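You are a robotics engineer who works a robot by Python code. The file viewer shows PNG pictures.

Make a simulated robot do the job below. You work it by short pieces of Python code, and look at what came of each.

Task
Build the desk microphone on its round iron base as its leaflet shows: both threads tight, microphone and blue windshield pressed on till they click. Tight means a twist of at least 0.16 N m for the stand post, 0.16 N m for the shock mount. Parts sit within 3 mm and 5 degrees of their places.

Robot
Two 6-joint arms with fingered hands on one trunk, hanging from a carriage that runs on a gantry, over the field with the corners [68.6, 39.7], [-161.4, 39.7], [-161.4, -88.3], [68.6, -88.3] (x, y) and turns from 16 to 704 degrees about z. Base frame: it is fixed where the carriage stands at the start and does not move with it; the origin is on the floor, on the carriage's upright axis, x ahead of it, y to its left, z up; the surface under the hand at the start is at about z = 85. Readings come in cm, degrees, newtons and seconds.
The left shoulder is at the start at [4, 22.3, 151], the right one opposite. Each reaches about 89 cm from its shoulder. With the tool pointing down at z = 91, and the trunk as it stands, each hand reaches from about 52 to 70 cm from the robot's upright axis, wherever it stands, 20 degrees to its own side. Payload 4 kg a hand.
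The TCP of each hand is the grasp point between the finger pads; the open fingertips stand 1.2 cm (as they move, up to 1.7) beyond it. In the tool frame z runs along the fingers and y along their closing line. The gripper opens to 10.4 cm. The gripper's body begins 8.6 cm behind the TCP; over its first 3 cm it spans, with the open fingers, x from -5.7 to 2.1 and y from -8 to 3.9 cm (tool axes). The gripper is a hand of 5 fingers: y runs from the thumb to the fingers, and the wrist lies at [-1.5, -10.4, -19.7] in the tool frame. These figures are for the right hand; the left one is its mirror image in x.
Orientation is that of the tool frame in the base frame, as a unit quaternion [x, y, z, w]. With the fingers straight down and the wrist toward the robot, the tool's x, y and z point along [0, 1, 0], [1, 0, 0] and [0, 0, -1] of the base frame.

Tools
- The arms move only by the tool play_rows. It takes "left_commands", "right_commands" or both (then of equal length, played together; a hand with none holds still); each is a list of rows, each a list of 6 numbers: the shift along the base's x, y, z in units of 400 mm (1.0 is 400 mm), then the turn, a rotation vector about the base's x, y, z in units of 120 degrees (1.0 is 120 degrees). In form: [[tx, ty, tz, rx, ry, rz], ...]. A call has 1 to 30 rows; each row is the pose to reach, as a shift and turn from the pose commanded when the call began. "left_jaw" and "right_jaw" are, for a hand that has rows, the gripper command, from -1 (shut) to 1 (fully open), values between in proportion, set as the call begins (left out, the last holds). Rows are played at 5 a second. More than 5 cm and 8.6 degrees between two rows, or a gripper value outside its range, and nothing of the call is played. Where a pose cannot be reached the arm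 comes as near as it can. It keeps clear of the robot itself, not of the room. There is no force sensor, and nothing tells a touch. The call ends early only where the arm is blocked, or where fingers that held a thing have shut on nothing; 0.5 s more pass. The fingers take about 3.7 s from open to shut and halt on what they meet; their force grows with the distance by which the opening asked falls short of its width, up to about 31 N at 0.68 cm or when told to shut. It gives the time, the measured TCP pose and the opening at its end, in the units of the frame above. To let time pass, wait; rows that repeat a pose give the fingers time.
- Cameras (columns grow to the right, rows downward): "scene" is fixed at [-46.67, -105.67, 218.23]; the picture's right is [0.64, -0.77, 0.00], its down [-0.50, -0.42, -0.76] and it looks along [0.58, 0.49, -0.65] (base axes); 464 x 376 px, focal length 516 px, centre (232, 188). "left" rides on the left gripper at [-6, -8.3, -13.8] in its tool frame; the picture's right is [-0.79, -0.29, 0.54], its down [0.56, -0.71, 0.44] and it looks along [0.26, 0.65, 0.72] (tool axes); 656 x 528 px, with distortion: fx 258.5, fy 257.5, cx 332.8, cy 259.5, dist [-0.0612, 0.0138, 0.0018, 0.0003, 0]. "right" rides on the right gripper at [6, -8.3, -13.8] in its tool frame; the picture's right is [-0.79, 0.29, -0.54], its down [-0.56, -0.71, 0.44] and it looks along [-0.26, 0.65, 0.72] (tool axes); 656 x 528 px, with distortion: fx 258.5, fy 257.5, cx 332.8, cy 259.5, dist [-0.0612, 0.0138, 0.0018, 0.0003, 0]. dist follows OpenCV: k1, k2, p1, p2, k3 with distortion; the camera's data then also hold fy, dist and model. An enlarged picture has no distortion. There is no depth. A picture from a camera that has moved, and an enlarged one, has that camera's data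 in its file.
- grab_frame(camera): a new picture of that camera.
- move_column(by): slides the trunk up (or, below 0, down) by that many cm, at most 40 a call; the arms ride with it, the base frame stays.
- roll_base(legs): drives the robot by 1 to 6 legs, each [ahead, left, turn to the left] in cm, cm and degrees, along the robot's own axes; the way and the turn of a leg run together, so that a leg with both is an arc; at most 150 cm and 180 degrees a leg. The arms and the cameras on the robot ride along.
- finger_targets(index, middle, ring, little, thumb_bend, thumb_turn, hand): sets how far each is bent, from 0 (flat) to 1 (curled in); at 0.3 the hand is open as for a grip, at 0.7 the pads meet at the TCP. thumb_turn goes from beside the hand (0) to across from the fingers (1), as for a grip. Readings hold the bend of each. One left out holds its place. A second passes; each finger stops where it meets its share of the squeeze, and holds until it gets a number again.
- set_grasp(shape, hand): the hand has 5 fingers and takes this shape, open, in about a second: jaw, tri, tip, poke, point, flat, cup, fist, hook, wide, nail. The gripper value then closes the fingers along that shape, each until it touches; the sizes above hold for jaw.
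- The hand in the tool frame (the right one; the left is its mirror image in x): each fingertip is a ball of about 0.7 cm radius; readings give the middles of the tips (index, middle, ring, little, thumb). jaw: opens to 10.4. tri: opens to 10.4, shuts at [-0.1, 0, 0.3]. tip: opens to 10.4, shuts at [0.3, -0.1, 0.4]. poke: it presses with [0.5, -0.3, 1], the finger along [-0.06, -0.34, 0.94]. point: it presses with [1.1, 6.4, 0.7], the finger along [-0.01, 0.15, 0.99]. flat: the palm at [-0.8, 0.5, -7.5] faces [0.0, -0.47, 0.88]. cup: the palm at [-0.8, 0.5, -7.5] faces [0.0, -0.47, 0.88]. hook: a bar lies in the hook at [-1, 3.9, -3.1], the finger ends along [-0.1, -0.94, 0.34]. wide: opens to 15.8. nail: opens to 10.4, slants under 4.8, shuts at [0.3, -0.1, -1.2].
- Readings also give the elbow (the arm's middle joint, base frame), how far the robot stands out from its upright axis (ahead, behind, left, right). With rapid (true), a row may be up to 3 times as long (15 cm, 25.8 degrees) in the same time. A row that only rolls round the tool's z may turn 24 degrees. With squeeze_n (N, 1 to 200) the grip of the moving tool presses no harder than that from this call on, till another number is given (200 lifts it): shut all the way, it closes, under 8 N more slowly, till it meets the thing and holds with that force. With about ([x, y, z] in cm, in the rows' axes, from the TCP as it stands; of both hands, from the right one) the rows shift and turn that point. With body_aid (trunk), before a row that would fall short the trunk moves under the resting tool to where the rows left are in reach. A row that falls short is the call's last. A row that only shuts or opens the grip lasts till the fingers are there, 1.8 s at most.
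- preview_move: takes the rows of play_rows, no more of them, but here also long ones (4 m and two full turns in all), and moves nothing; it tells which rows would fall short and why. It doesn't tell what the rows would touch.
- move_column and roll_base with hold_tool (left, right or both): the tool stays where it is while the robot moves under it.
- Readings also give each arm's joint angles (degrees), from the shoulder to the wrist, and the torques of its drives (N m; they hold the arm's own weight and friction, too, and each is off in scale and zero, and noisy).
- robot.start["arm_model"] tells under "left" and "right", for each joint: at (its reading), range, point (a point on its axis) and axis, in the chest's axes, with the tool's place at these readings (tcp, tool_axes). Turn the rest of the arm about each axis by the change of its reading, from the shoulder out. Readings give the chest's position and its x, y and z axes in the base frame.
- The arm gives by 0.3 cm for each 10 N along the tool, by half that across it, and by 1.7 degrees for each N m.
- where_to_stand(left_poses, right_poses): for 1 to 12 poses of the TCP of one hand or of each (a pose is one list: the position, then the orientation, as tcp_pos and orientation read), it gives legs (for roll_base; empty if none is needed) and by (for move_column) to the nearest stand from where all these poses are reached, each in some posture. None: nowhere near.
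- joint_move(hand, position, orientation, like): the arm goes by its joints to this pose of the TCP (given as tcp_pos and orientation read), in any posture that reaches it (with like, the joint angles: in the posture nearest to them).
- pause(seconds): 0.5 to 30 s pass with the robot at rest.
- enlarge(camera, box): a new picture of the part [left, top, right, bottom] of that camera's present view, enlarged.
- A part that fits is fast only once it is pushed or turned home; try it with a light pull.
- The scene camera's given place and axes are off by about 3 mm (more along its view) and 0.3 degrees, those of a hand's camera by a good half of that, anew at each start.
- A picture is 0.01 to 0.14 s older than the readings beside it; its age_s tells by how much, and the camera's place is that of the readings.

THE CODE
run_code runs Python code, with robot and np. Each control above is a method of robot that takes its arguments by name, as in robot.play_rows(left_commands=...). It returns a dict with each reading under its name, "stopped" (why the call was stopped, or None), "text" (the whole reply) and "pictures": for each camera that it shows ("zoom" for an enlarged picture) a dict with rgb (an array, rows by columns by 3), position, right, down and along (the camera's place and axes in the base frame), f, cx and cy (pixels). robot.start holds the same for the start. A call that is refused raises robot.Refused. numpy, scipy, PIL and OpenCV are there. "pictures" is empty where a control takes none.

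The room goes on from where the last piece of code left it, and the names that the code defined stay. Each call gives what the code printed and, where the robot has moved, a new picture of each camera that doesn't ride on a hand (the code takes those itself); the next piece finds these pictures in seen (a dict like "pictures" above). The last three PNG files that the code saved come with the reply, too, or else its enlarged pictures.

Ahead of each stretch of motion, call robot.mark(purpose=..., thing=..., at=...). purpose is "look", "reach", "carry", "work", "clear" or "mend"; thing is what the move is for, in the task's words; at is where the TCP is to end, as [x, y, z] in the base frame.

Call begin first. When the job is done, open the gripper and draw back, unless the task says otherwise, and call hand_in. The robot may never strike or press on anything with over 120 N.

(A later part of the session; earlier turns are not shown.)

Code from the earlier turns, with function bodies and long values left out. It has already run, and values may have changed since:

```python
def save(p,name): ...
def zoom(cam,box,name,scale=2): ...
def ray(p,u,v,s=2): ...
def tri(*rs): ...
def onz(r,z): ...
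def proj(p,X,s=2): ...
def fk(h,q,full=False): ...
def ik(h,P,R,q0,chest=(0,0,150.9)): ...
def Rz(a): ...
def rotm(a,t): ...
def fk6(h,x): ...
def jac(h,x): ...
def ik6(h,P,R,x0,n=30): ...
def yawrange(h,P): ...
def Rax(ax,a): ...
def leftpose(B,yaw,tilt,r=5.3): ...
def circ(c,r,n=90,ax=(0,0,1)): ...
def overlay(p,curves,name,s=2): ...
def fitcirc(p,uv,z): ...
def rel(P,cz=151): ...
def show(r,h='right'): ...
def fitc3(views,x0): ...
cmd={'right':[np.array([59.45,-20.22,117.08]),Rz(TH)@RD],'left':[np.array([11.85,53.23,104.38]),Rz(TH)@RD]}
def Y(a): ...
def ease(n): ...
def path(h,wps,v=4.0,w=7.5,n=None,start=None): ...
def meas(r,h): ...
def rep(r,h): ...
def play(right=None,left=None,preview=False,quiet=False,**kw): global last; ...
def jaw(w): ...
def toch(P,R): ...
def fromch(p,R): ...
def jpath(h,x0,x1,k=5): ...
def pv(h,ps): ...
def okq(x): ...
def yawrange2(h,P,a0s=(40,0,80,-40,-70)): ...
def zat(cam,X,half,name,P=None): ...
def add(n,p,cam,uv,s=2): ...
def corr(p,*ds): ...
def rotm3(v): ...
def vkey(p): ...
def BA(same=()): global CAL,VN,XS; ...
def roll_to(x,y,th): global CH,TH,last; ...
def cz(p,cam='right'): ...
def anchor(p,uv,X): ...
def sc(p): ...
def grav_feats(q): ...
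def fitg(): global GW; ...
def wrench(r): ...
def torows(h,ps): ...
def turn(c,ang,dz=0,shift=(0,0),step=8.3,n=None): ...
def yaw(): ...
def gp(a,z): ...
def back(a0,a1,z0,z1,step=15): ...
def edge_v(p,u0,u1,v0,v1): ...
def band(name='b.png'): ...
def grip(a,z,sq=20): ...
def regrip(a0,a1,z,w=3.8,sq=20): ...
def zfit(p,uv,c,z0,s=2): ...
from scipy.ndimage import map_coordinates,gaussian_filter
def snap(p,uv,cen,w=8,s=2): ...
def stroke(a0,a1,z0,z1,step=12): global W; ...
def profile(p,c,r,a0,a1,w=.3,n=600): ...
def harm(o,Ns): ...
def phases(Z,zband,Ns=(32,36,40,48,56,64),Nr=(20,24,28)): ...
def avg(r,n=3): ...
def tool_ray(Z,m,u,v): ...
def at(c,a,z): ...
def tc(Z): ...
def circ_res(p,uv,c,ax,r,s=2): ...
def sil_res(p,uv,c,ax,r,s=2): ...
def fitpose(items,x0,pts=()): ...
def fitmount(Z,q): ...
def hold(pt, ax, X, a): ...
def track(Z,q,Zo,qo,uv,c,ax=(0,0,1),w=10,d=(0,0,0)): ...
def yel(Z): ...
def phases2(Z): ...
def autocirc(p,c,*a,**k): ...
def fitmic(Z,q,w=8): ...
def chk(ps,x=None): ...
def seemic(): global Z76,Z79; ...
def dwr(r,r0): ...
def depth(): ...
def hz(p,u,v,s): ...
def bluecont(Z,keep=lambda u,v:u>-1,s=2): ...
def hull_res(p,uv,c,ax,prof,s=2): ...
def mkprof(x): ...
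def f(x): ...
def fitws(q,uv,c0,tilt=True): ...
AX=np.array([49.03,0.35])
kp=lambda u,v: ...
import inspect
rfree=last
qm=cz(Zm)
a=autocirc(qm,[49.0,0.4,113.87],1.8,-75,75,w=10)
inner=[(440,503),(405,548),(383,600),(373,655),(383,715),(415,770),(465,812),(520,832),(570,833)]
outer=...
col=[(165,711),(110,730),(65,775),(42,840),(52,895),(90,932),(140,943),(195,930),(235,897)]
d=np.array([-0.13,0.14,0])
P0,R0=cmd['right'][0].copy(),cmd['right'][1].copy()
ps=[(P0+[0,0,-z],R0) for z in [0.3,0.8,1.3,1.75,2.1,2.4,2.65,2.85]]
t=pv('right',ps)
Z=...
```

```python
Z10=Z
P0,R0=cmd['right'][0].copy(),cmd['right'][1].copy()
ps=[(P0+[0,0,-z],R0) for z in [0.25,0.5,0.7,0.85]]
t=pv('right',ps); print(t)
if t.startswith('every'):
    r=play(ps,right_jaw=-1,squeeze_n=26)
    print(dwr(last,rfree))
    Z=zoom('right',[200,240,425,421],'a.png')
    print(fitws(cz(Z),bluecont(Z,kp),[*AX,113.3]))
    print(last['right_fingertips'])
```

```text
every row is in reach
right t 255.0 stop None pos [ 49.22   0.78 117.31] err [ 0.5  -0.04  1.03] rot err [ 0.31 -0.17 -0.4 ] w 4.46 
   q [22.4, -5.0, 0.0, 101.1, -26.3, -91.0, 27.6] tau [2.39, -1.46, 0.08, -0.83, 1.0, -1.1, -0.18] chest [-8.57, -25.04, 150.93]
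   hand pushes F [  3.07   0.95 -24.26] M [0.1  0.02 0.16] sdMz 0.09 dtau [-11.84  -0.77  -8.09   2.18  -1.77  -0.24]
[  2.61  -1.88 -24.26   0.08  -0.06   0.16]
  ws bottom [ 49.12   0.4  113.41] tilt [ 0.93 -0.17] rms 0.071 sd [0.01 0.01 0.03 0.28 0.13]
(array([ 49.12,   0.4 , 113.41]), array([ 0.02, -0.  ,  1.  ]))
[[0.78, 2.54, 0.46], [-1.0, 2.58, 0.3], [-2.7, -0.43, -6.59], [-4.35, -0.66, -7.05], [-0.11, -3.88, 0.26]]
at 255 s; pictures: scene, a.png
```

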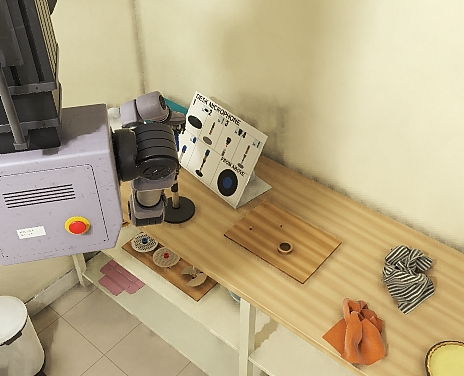

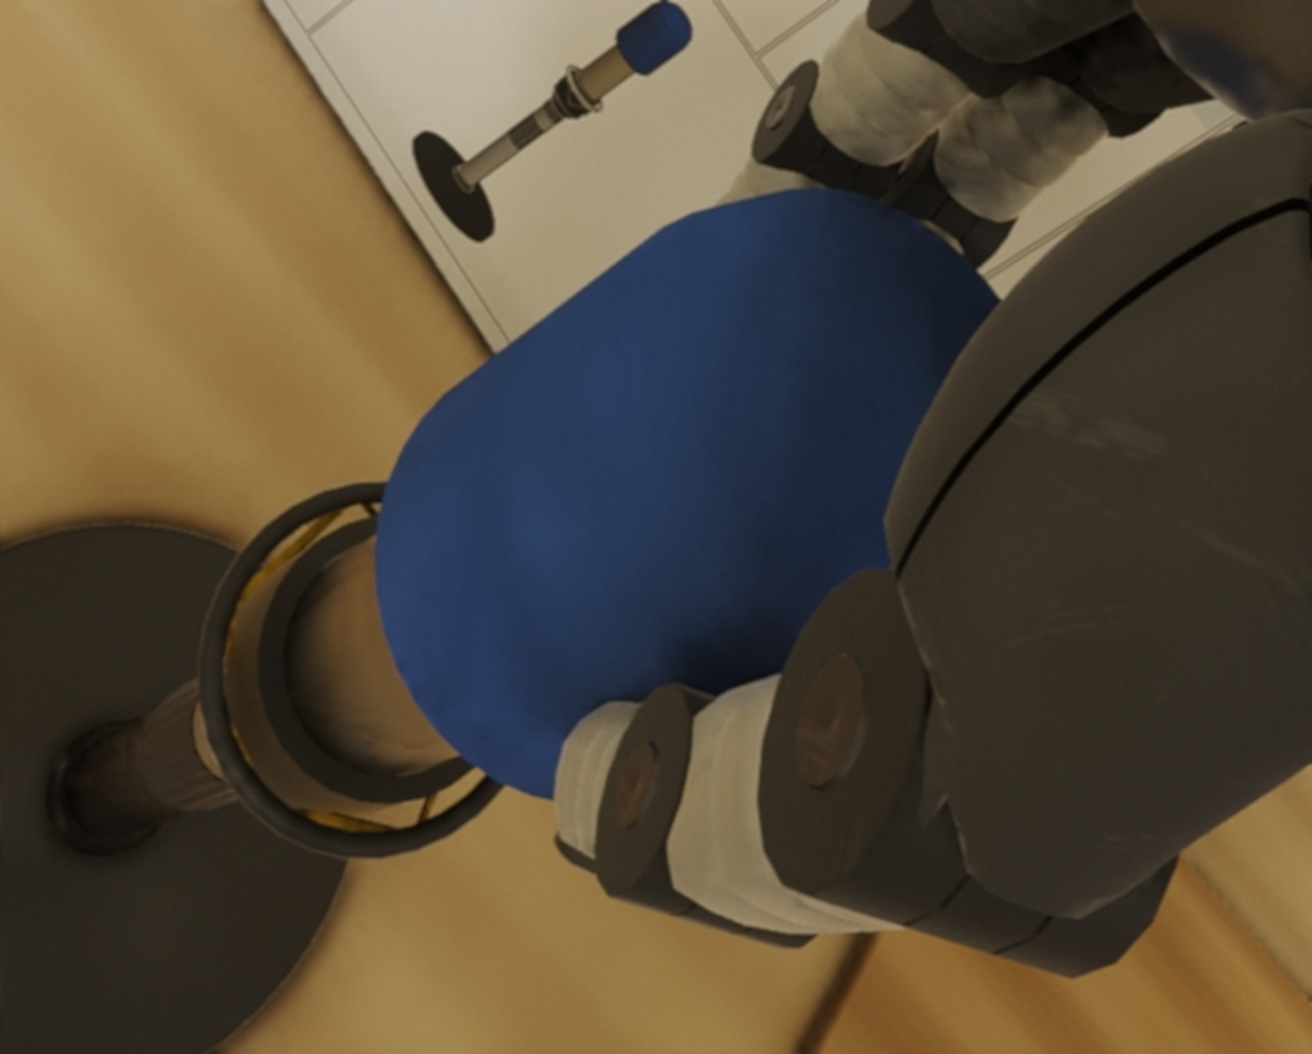

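```python
Z24=Z
P0,R0=cmd['right'][0].copy(),cmd['right'][1].copy()
robot.mark(purpose='work',thing='blue windshield',at=[49.2,0.7,117.7])
ps=[(P0+[0,0,z],R0) for z in [0.4,0.9,1.35,1.62,1.8]]
t=pv('right',ps); print(t)
if t.startswith('every'):
    r=play(ps)
    print(dwr(last,rfree))
    Z=zoom('right',[200,240,425,421],'a.png')
    print(fitws(cz(Z),bluecont(Z,kp),[*AX,113.3]))
    print(last['right_fingertips'])
```

```text
every row is in reach
right t 256.3 stop None pos [ 49.02   0.55 117.89] err [ 0.3  -0.27 -0.19] rot err [-0.1  -0.16 -0.24] w 4.21 
   q [22.9, -5.3, 0.0, 101.7, -26.6, -92.1, 26.8] tau [14.37, -1.66, 0.17, 7.26, -0.75, 0.18, -0.02] chest [-8.64, -25.08, 150.92]
   hand pushes F [-3.64 -0.44  1.01] M [-0.01  0.1   0.13] sdMz 0.09 dtau [ 0.05 -0.88  0.05  0.4  -0.52 -0.1 ]
[-2.54  2.63  1.01  0.07  0.07  0.13]
  ws bottom [ 48.9    0.32 113.56] tilt [ 0.78 -0.03] rms 0.047 sd [0.01 0.01 0.02 0.26 0.13]
(array([ 48.9 ,   0.32, 113.56]), array([ 0.01, -0.  ,  1.  ]))
[[0.83, 2.68, 0.4], [-1.03, 2.78, 0.45], [-2.7, -0.43, -6.59], [-4.35, -0.66, -7.05], [-0.14, -3.72, 0.3]]
at 256 s; pictures: scene, a.png
```

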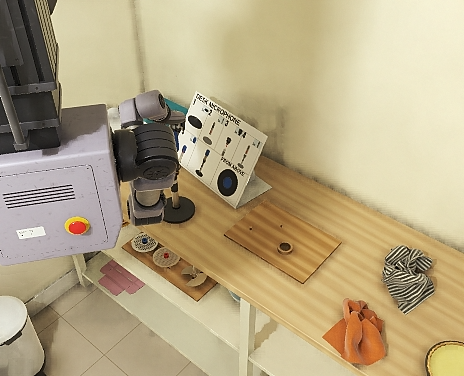

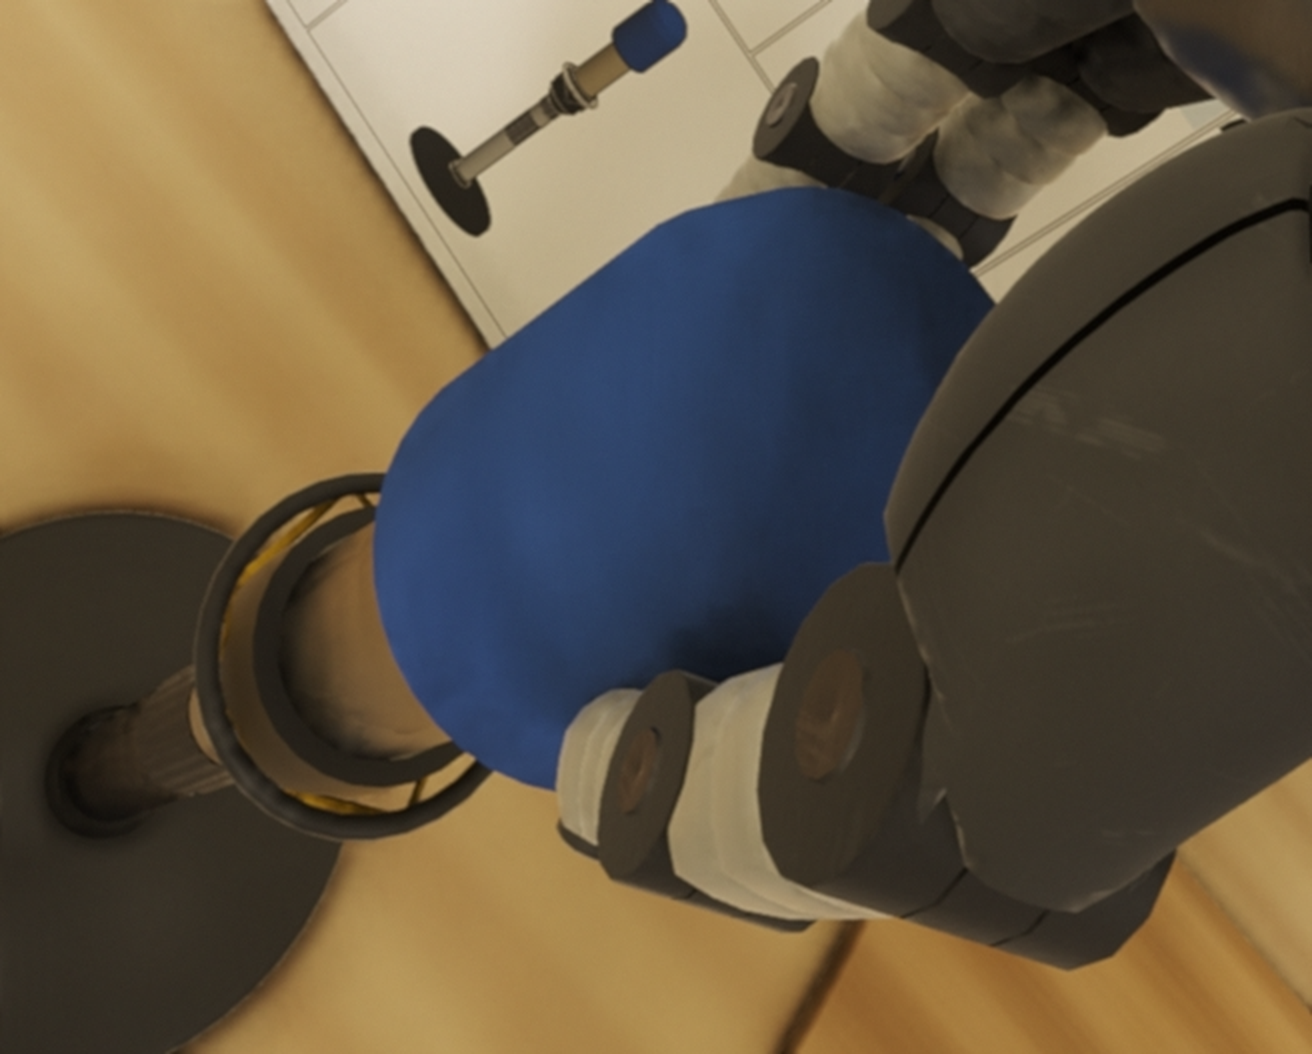

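```python
Z1=Z
def gap(Z):
    q=cz(Z)
    o=autocirc(q,[49.0,0.4,106.9],2.21,-75,75,w=9)
    o=autocirc(q,o[0],2.21,-75,75,w=6)
    c=autocirc(q,[49.0,0.4,87.5],1.58,-80,80,w=8)
    w=fitws(q,bluecont(Z,kp),[*AX,113.3],tilt=False)
    print('rim',o[0],round(o[1],3),'collar',c[0],round(c[1],3),'ws-rim',w[0]-o[0], 'cam',q['position'])
    # height of windshield if coaxial
    C=np.array(q['position']); dw=w[0]-C; k=np.linalg.norm(o[0][:2]-C[:2])/np.linalg.norm(dw[:2])
    print('   coaxial z',C[2]+dw[2]*k)
for z in (Z10,Z24,Z1): gap(z)
```

```text
ws bottom [ 49.03   0.53 113.47] tilt [ 0. -0.] rms 0.077 sd [0.01 0.   0.01 0.01 0.01]
rim [ 49.13   0.49 106.9 ] 2.257 collar [49.11  0.5  87.5 ] 1.609 ws-rim [-0.1   0.05  6.57] cam [ 39.55   4.33 131.28]
   coaxial z 113.27968709481561
  ws bottom [ 49.11   0.4  113.48] tilt [0. 0.] rms 0.073 sd [0.01 0.   0.01 0.01 0.01]
rim [ 49.18   0.37 106.9 ] 2.249 collar [49.15  0.39 87.5 ] 1.599 ws-rim [-0.07  0.03  6.58] cam [ 39.73   4.24 131.16]
   coaxial z 113.34296350912038
  ws bottom [ 48.9    0.33 113.61] tilt [0. 0.] rms 0.049 sd [0.01 0.   0.01 0.01 0.01]
rim [ 48.98   0.37 106.9 ] 2.236 collar [48.99  0.39 87.5 ] 1.595 ws-rim [-0.08 -0.04  6.71] cam [ 39.43   4.19 131.49]
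   coaxial z 113.50264487294555
at 256 s; pictures: none, as the robot has not moved
```

```python
P0,R0=cmd['right'][0].copy(),cmd['right'][1].copy()
ps=[(P0+[0,0,z],R0) for z in [0.2,0.35,0.45]]
t=pv('right',ps); print(t)
if t.startswith('every'):
    r=play(ps)
    print(dwr(last,rfree))
    Z=zoom('right',[200,240,425,421],'a.png')
    gap(Z)
    print(last['right_fingertips'])
```

```text
every row is in reach
right t 257.1 stop None pos [ 49.11   0.55 118.49] err [ 0.39 -0.27 -0.04] rot err [ 0.06 -0.13 -0.17] w 4.21 
   q [23.5, -5.2, 0.0, 102.0, -26.5, -93.0, 26.5] tau [15.17, -0.45, -0.1, 7.31, -0.92, 0.45, 0.0] chest [-8.66, -25.08, 150.92]
   hand pushes F [-1.36 -0.42  1.12] M [0.01 0.17 0.14] sdMz 0.09 dtau [ 0.74  0.29  0.15  0.22 -0.25 -0.08]
[-1.16  0.84  1.12  0.14  0.1   0.14]
  ws bottom [ 48.95   0.35 114.37] tilt [0. 0.] rms 0.044 sd [0.01 0.   0.01 0.01 0.01]
rim [ 49.09   0.34 106.9 ] 2.255 collar [49.09  0.37 87.5 ] 1.604 ws-rim [-0.14  0.01  7.47] cam [ 39.45   4.19 132.26]
   coaxial z 114.13722474129918
[[0.83, 2.68, 0.4], [-1.01, 2.76, 0.49], [-2.7, -0.43, -6.59], [-4.35, -0.66, -7.05], [-0.14, -3.72, 0.3]]
at 257 s; pictures: scene, a.png
```

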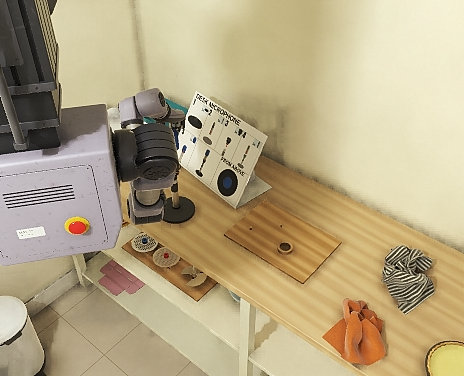

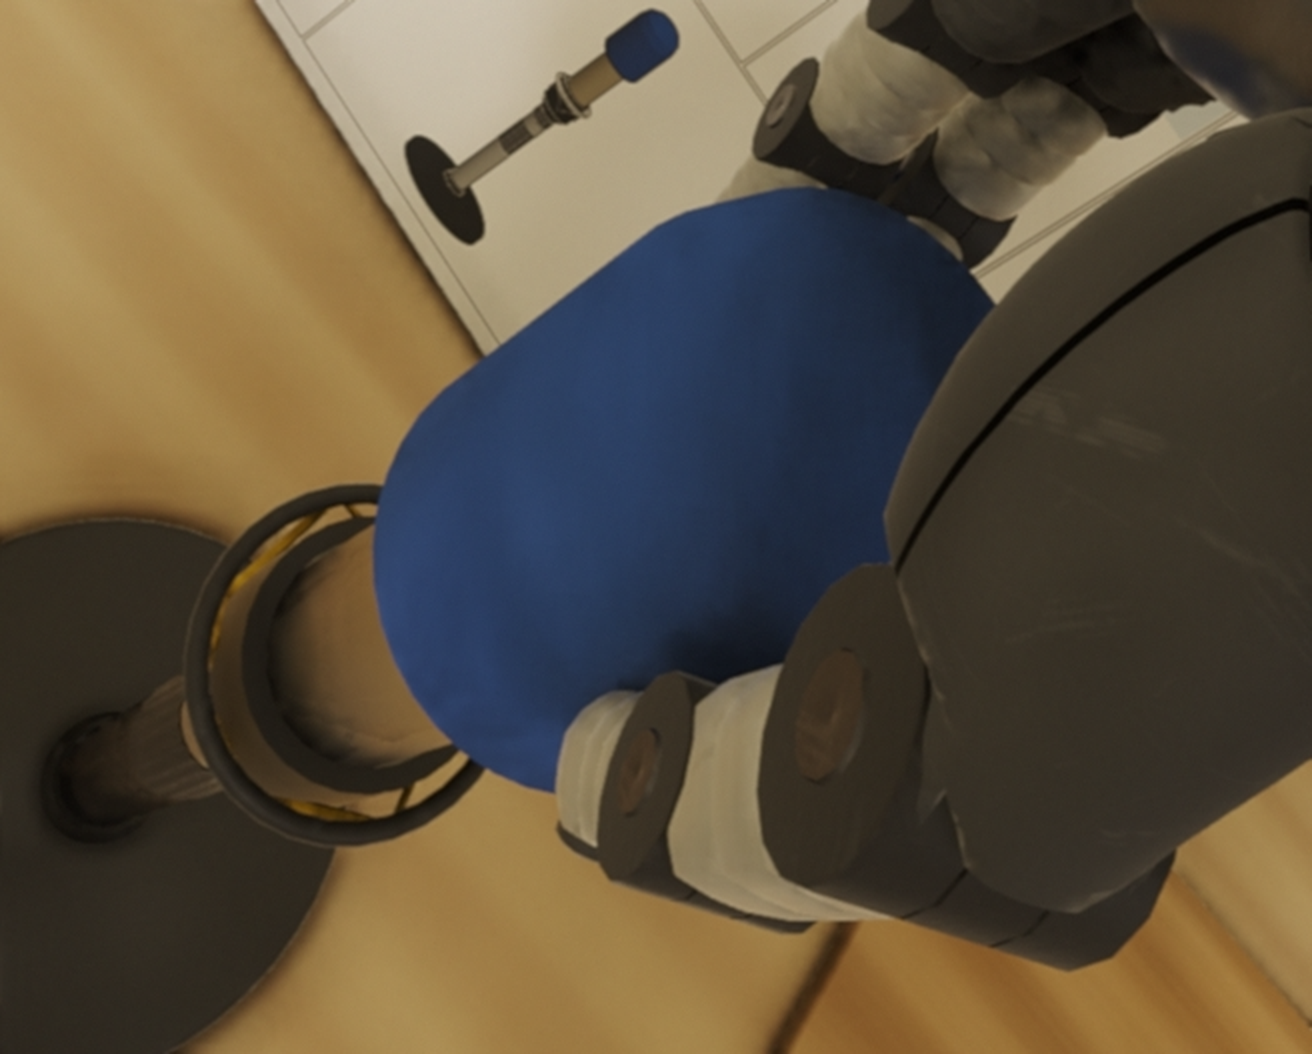

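```python
Z2=Z
from PIL import Image
def unwrap(Z,c,r=1.78,z0=106.9,z1=111.5,s=2):
    q=cz(Z); C=np.array(q['position'])
    a0=np.arctan2(4.2-0.4,39.5-49.05)
    A=a0+np.radians(np.linspace(-80,80,420)); zz=np.linspace(z1,z0,380)
    AA,ZZ=np.meshgrid(A,zz)
    X=np.c_[c[0]+r*np.cos(AA.ravel()),c[1]+r*np.sin(AA.ravel()),ZZ.ravel()]
    uv=np.array(proj(q,X))
    im=np.asarray(Z['rgb'],float)
    out=np.stack([map_coordinates(im[...,k],[uv[:,1],uv[:,0]],order=1) for k in range(3)],-1).reshape(380,420,3)
    return out
print(np.asarray(Z2['rgb']).shape, proj(cz(Z2),np.array([[49.09,0.34,106.9]])))
U=[unwrap(z,c) for z,c in [(Z24,(49.18,0.37)),(Z1,(48.98,0.37)),(Z2,(49.09,0.34))]]
top=np.hstack(U)
def hp(u):
    g=u.mean(2); h=gaussian_filter(g,1.5)/gaussian_filter(g,14)-1
    return np.repeat(np.clip(128+h*2500,0,255)[...,None],3,2)
bot=np.hstack([hp(u) for u in U])
Image.fromarray(np.vstack([np.clip(top*1.5,0,255),bot]).astype(np.uint8)).save('a.png')
```

```text
(527, 656, 3) [[375.9  649.43]]
code102:17: RuntimeWarning: invalid value encountered in divide
  g=u.mean(2); h=gaussian_filter(g,1.5)/gaussian_filter(g,14)-1
code102:20: RuntimeWarning: invalid value encountered in cast
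  Image.fromarray(np.vstack([np.clip(top*1.5,0,255),bot]).astype(np.uint8)).save('a.png')
at 257 s; pictures: a.png
```

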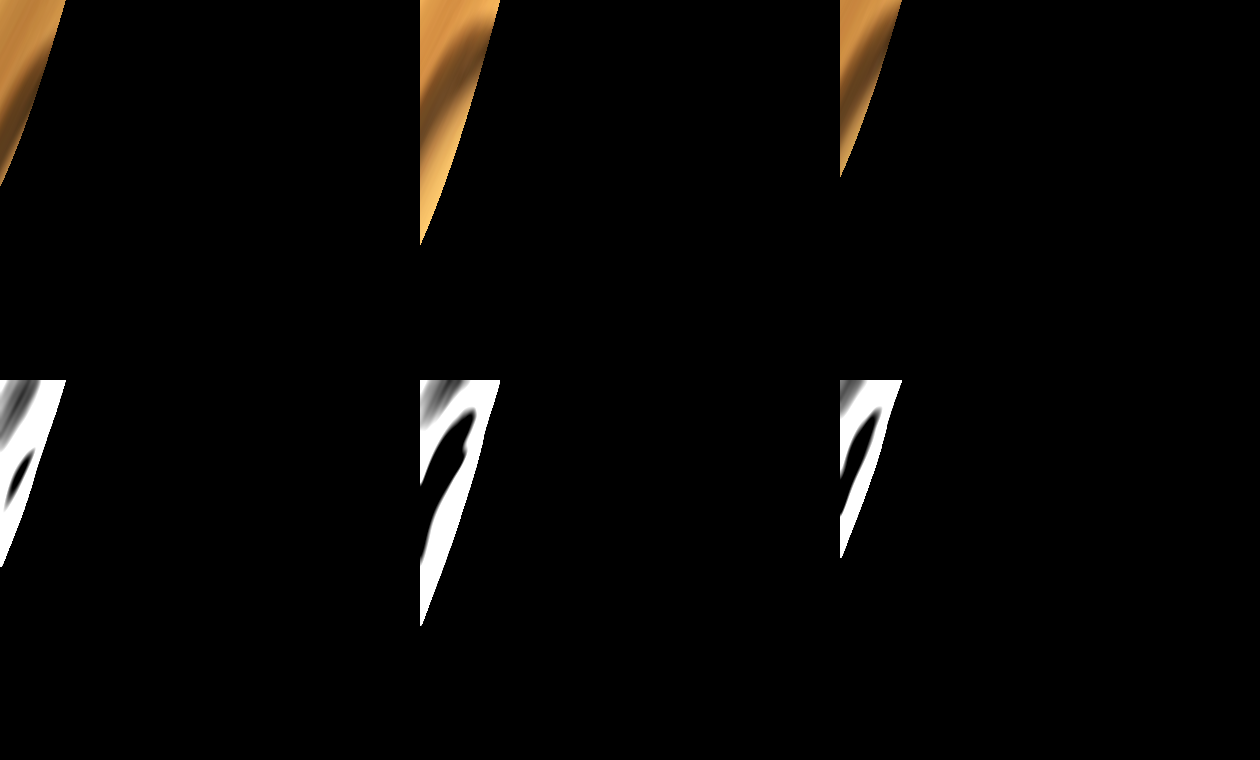

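```python
def unwrap(Z,c,r=1.78,z0=106.9,z1=111.5,s=2):
    q=cz(Z); C=np.array(q['position'])
    a0=np.arctan2(4.2-0.4,39.5-49.05)
    A=a0+np.radians(np.linspace(-80,80,420)); zz=np.linspace(z1,z0,380)
    AA,ZZ=np.meshgrid(A,zz)
    X=np.c_[c[0]+r*np.cos(AA.ravel()),c[1]+r*np.sin(AA.ravel()),ZZ.ravel()]
    uv=np.array(proj(q,X))/2
    im=np.asarray(Z['rgb'],float)
    return np.stack([map_coordinates(im[...,k],[uv[:,1],uv[:,0]],order=1) for k in range(3)],-1).reshape(380,420,3)
U=[unwrap(z,c) for z,c in [(Z10,(49.13,0.49)),(Z24,(49.18,0.37)),(Z1,(48.98,0.37)),(Z2,(49.09,0.34))]]
top=np.hstack(U); bot=np.hstack([hp(u) for u in U])
Image.fromarray(np.vstack([np.clip(top*1.5,0,255),bot]).astype(np.uint8)).save('a.png')
Zc=zoom('right',[225,315,305,379],'b.png')
```

```text
at 257 s; pictures: a.png, b.png
```

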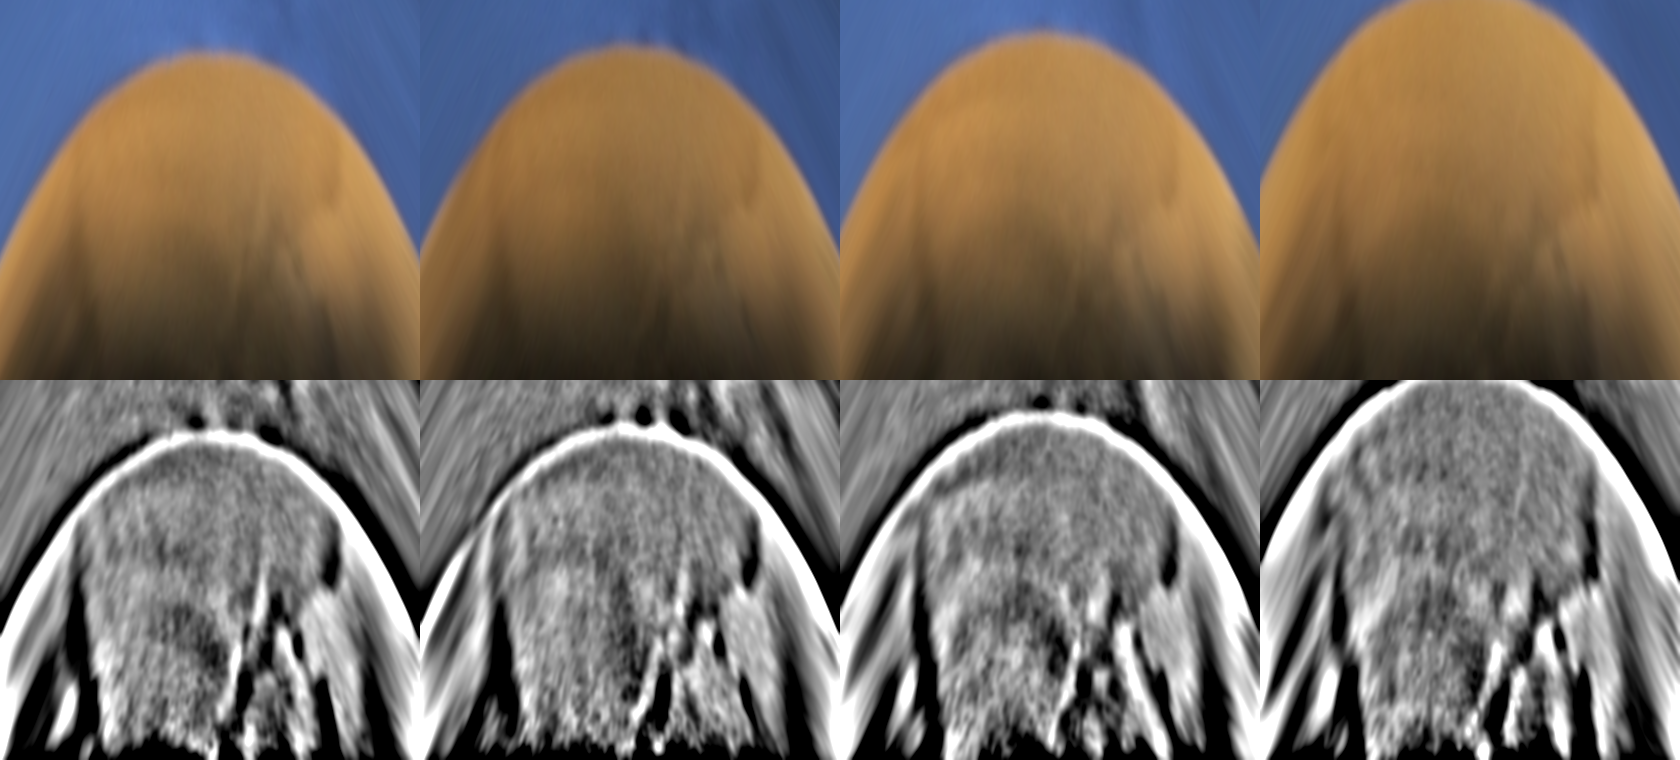

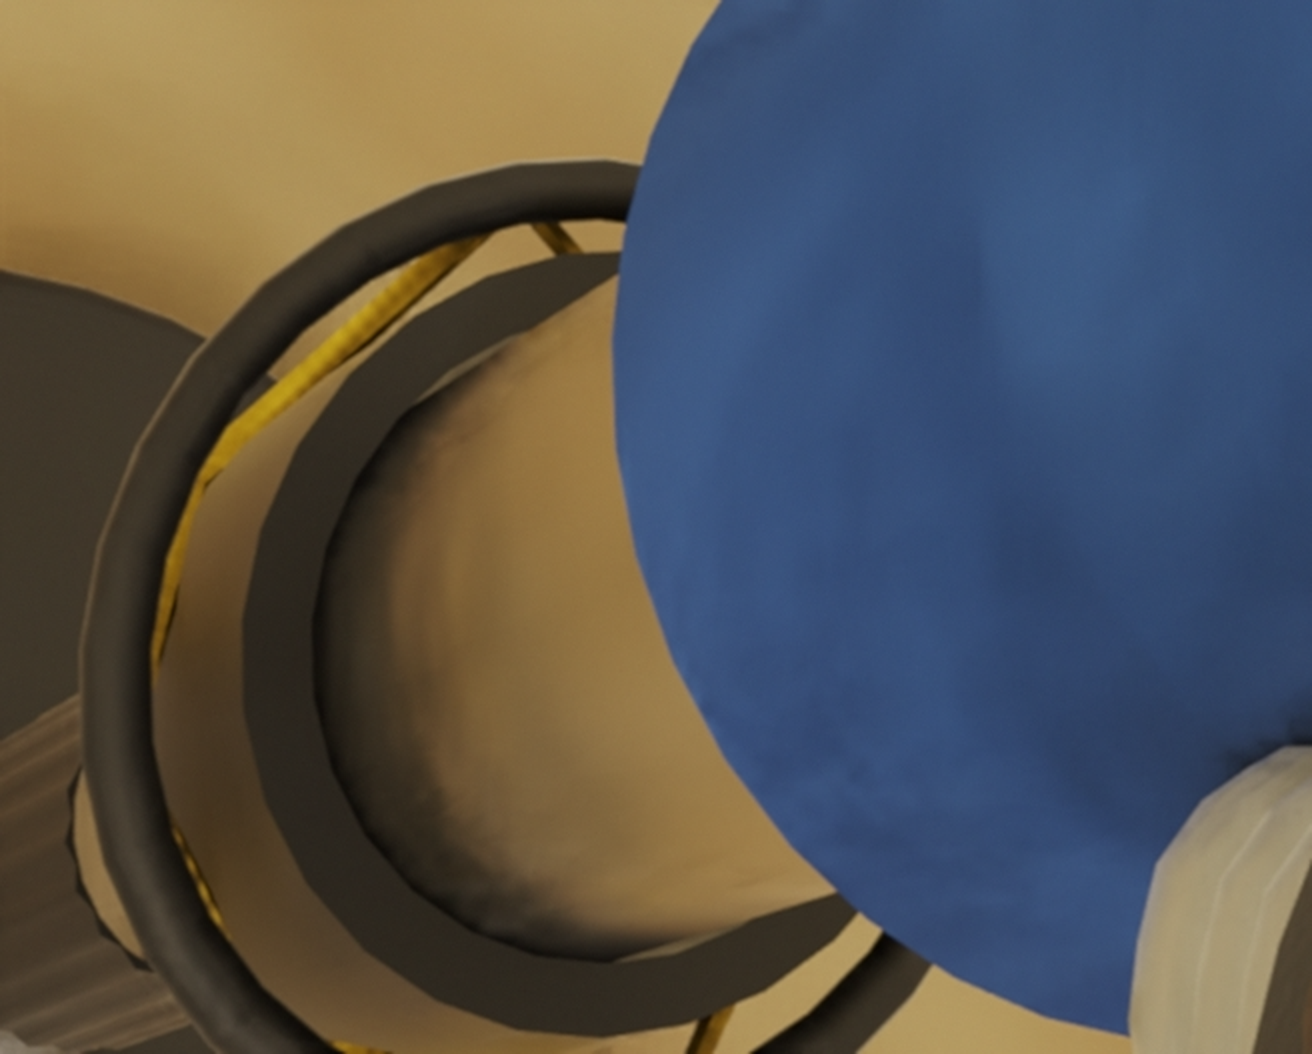

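```python
L=robot.grab_frame(camera='left')['pictures']['left']
print(L['position'],L['along'],L['right'],L['down'])
Image.fromarray(np.asarray(L['rgb'],np.uint8)).resize((1312,1056)).save('a.png')
X=np.array([49.05,0.4,113])-np.array(L['position'])
print([X@np.array(L[k]) for k in ('right','down','along')])
Zs=zoom('scene',[140,90,220,230],'b.png')
```

```text
[ -7.02  37.45 118.04] [ 0.18  0.67 -0.72] [ 0.46 -0.7  -0.54] [-0.87 -0.23 -0.43]
[np.float64(54.39858), np.float64(-38.22690899999999), np.float64(-11.021484)]
at 257 s; pictures: a.png, b.png
```

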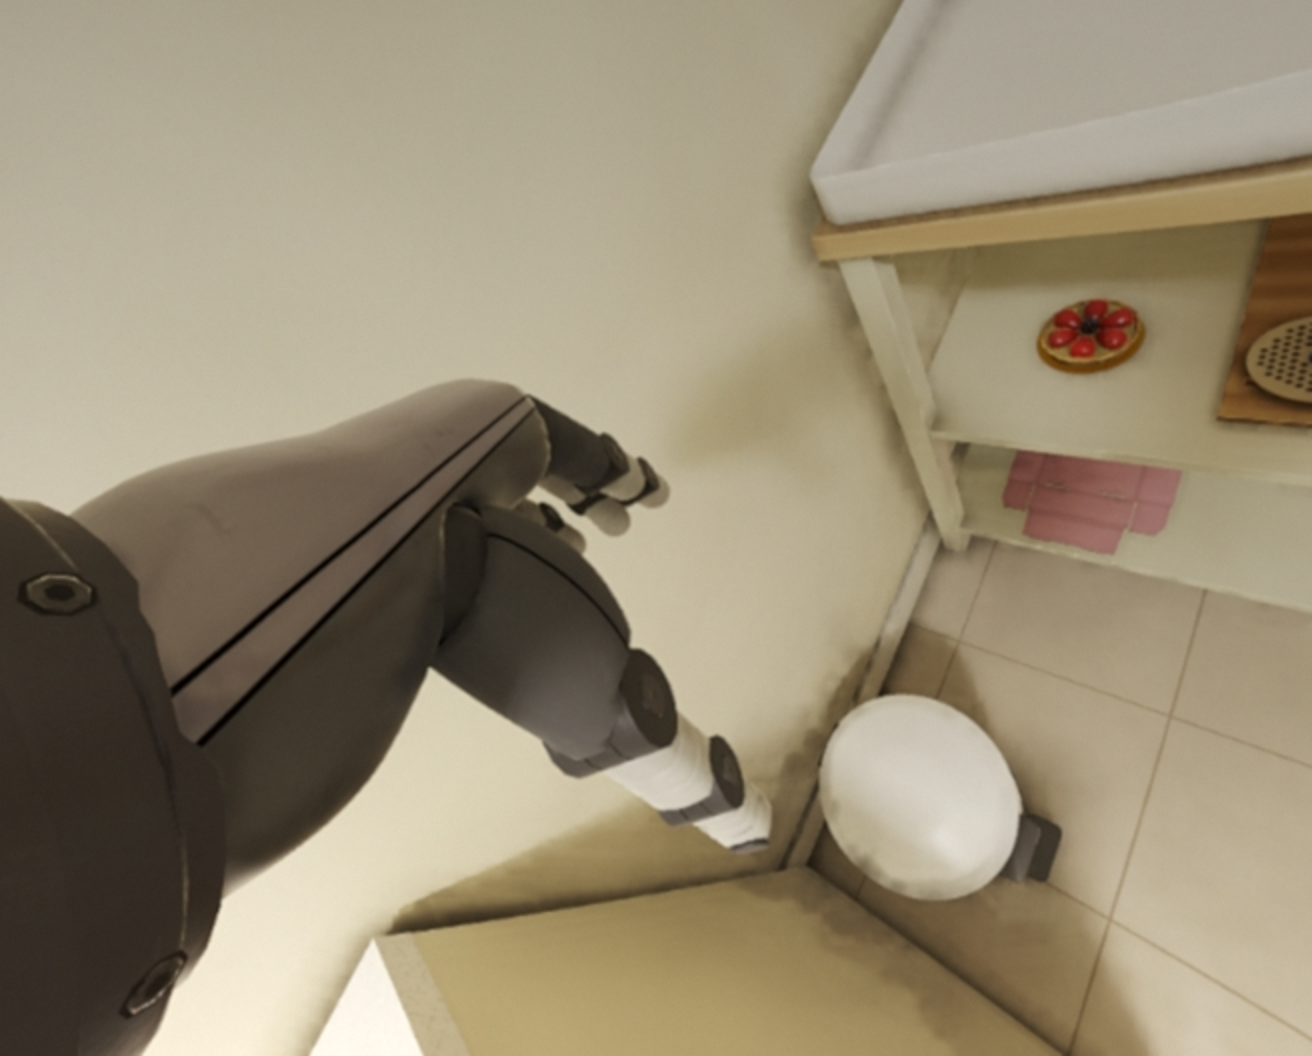

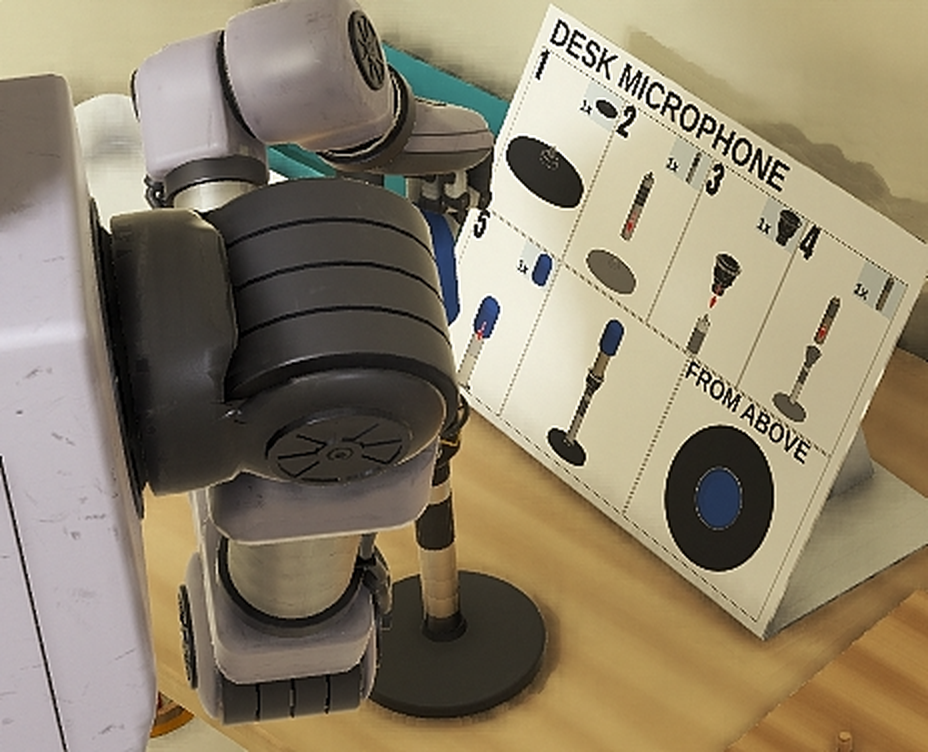

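```python
F=robot.grab_frame(camera='right')['pictures']['right']
Image.fromarray(np.asarray(F['rgb'],np.uint8)).resize((1312,1056)).save('a.png')
ZL=zoom('right',[255,228,335,292],'b.png')
ZL2=zoom('right',[190,150,340,270],'c.png')
```

```text
at 257 s; pictures: a.png, b.png, c.png
```

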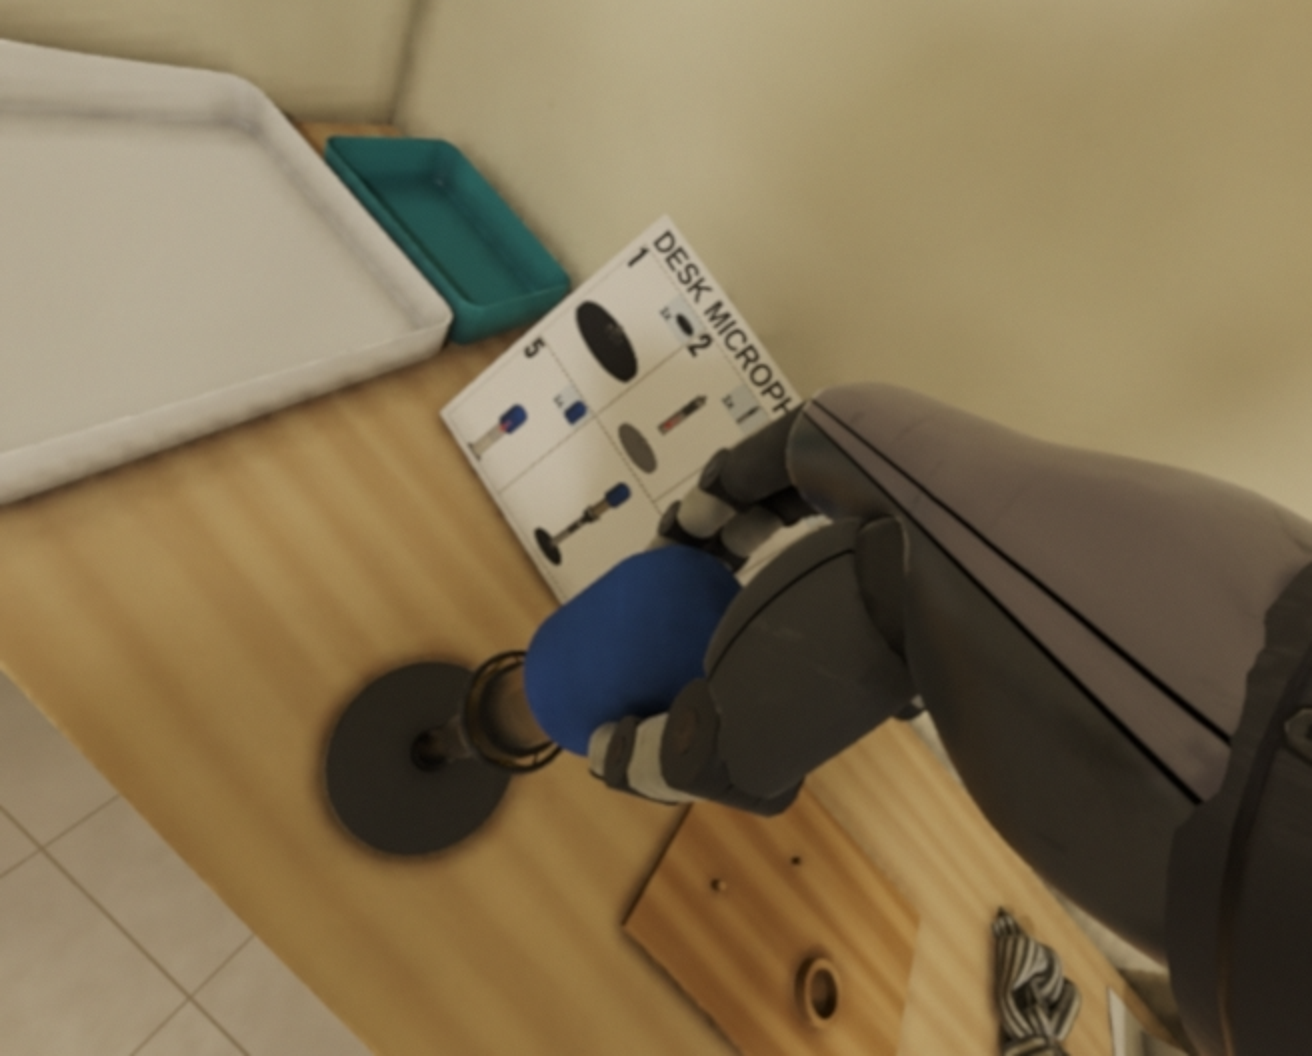

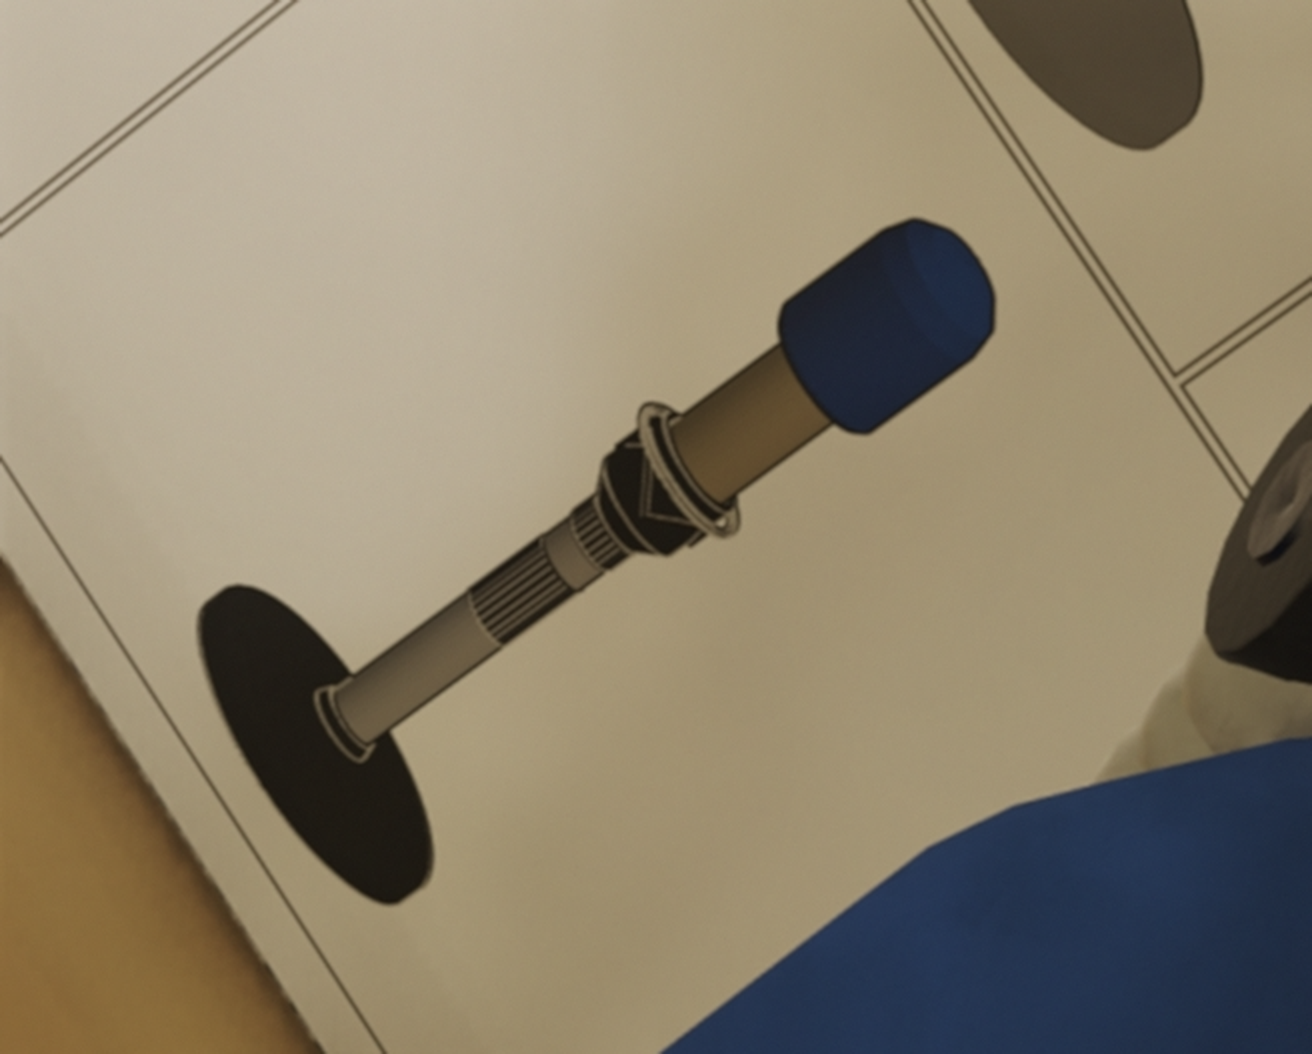

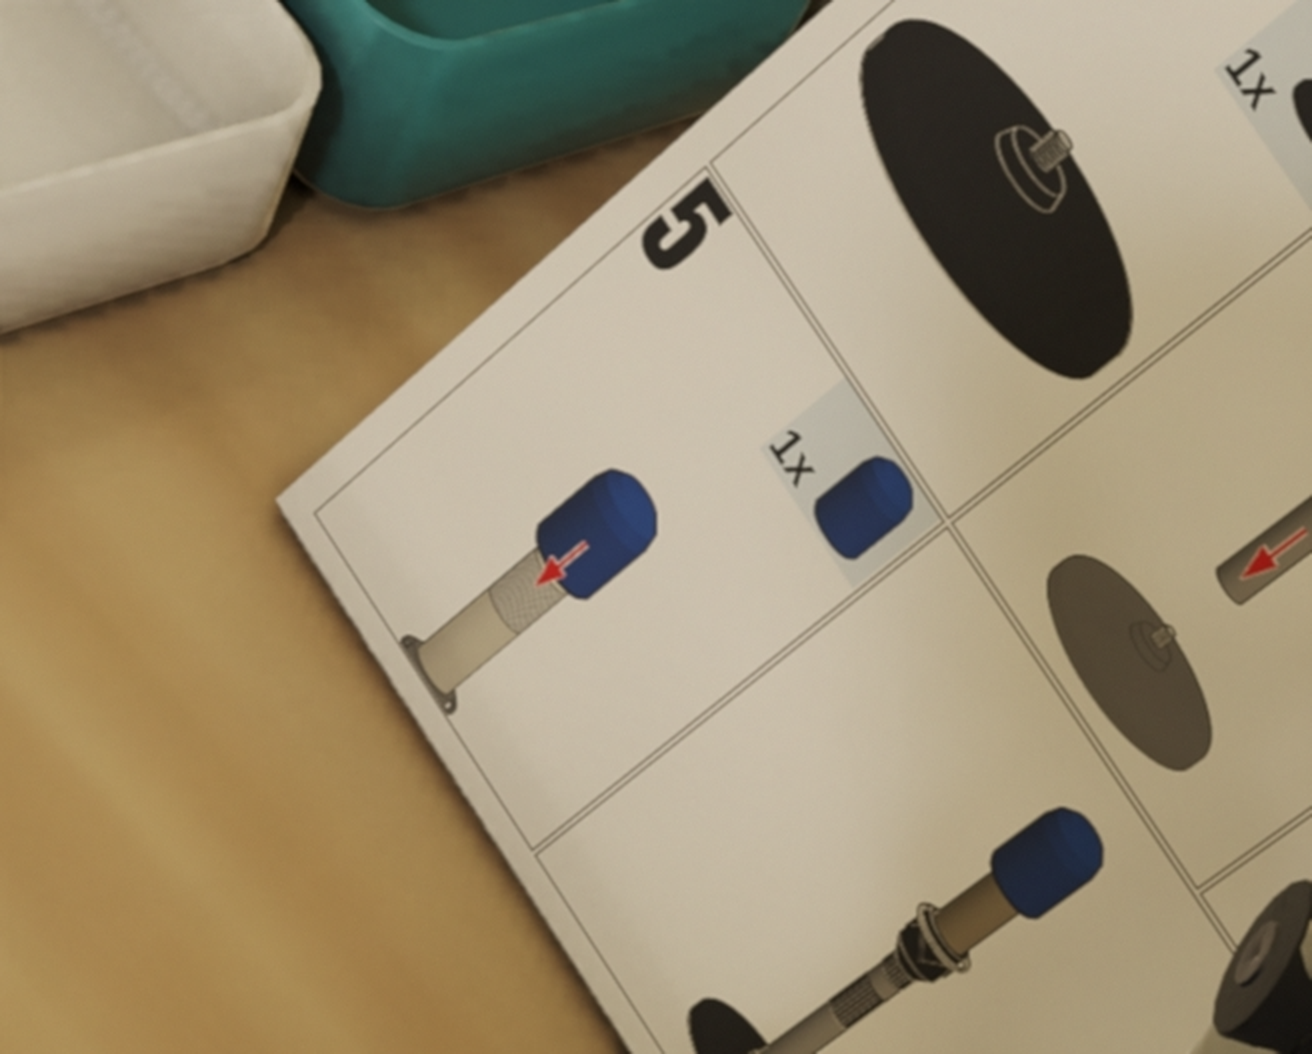

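```python
q=cz(ZL2)
def rr(q,u,v):
    d=ray(q,u/2,v/2)
    return d
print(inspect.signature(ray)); print(ray(q,100,100))
def dirn(q,u,v):
    d=np.array(q['along'])+np.array(q['right'])*((u/2-0.25)-q['cx'])/q['f']+np.array(q['down'])*((v/2-0.25)-q['cy'])/q['f']
    return d/np.linalg.norm(d)
n=lambda a,b:np.cross(dirn(q,*a),dirn(q,*b))
up=np.cross(n((316,514),(893,2)),n((535,852),(1311,232))); up/=np.linalg.norm(up); up*=np.sign(up[2])
rt=np.cross(n((316,514),(660,1050)),n((708,165),(1199,890))); rt/=np.linalg.norm(rt); rt*=-np.sign(rt[1])
print(up,rt,up@rt)
rt[2]=0; rt/=np.linalg.norm(rt); up-=rt*(up@rt); up/=np.linalg.norm(up)
qb=cz(ZL); C=np.array(qb['position'])
O=C+dirn(qb,620,520)*45
uu,vv=np.meshgrid(np.linspace(-2.75,2.75,550),np.linspace(5.5,-5.5,1100))
X=O+uu.ravel()[:,None]*rt+vv.ravel()[:,None]*up
uv=np.array(proj(qb,X))/2
im=np.asarray(ZL['rgb'],float)
RL=np.stack([map_coordinates(im[...,k],[uv[:,1],uv[:,0]],order=3) for k in range(3)],-1).reshape(1100,550,3)
Image.fromarray(np.clip(RL*1.5,0,255).astype(np.uint8)).save('a.png')
```

```text
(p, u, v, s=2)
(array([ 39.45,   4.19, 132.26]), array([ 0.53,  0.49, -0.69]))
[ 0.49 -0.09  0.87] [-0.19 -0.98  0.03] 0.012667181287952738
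at 257 s; pictures: a.png
```

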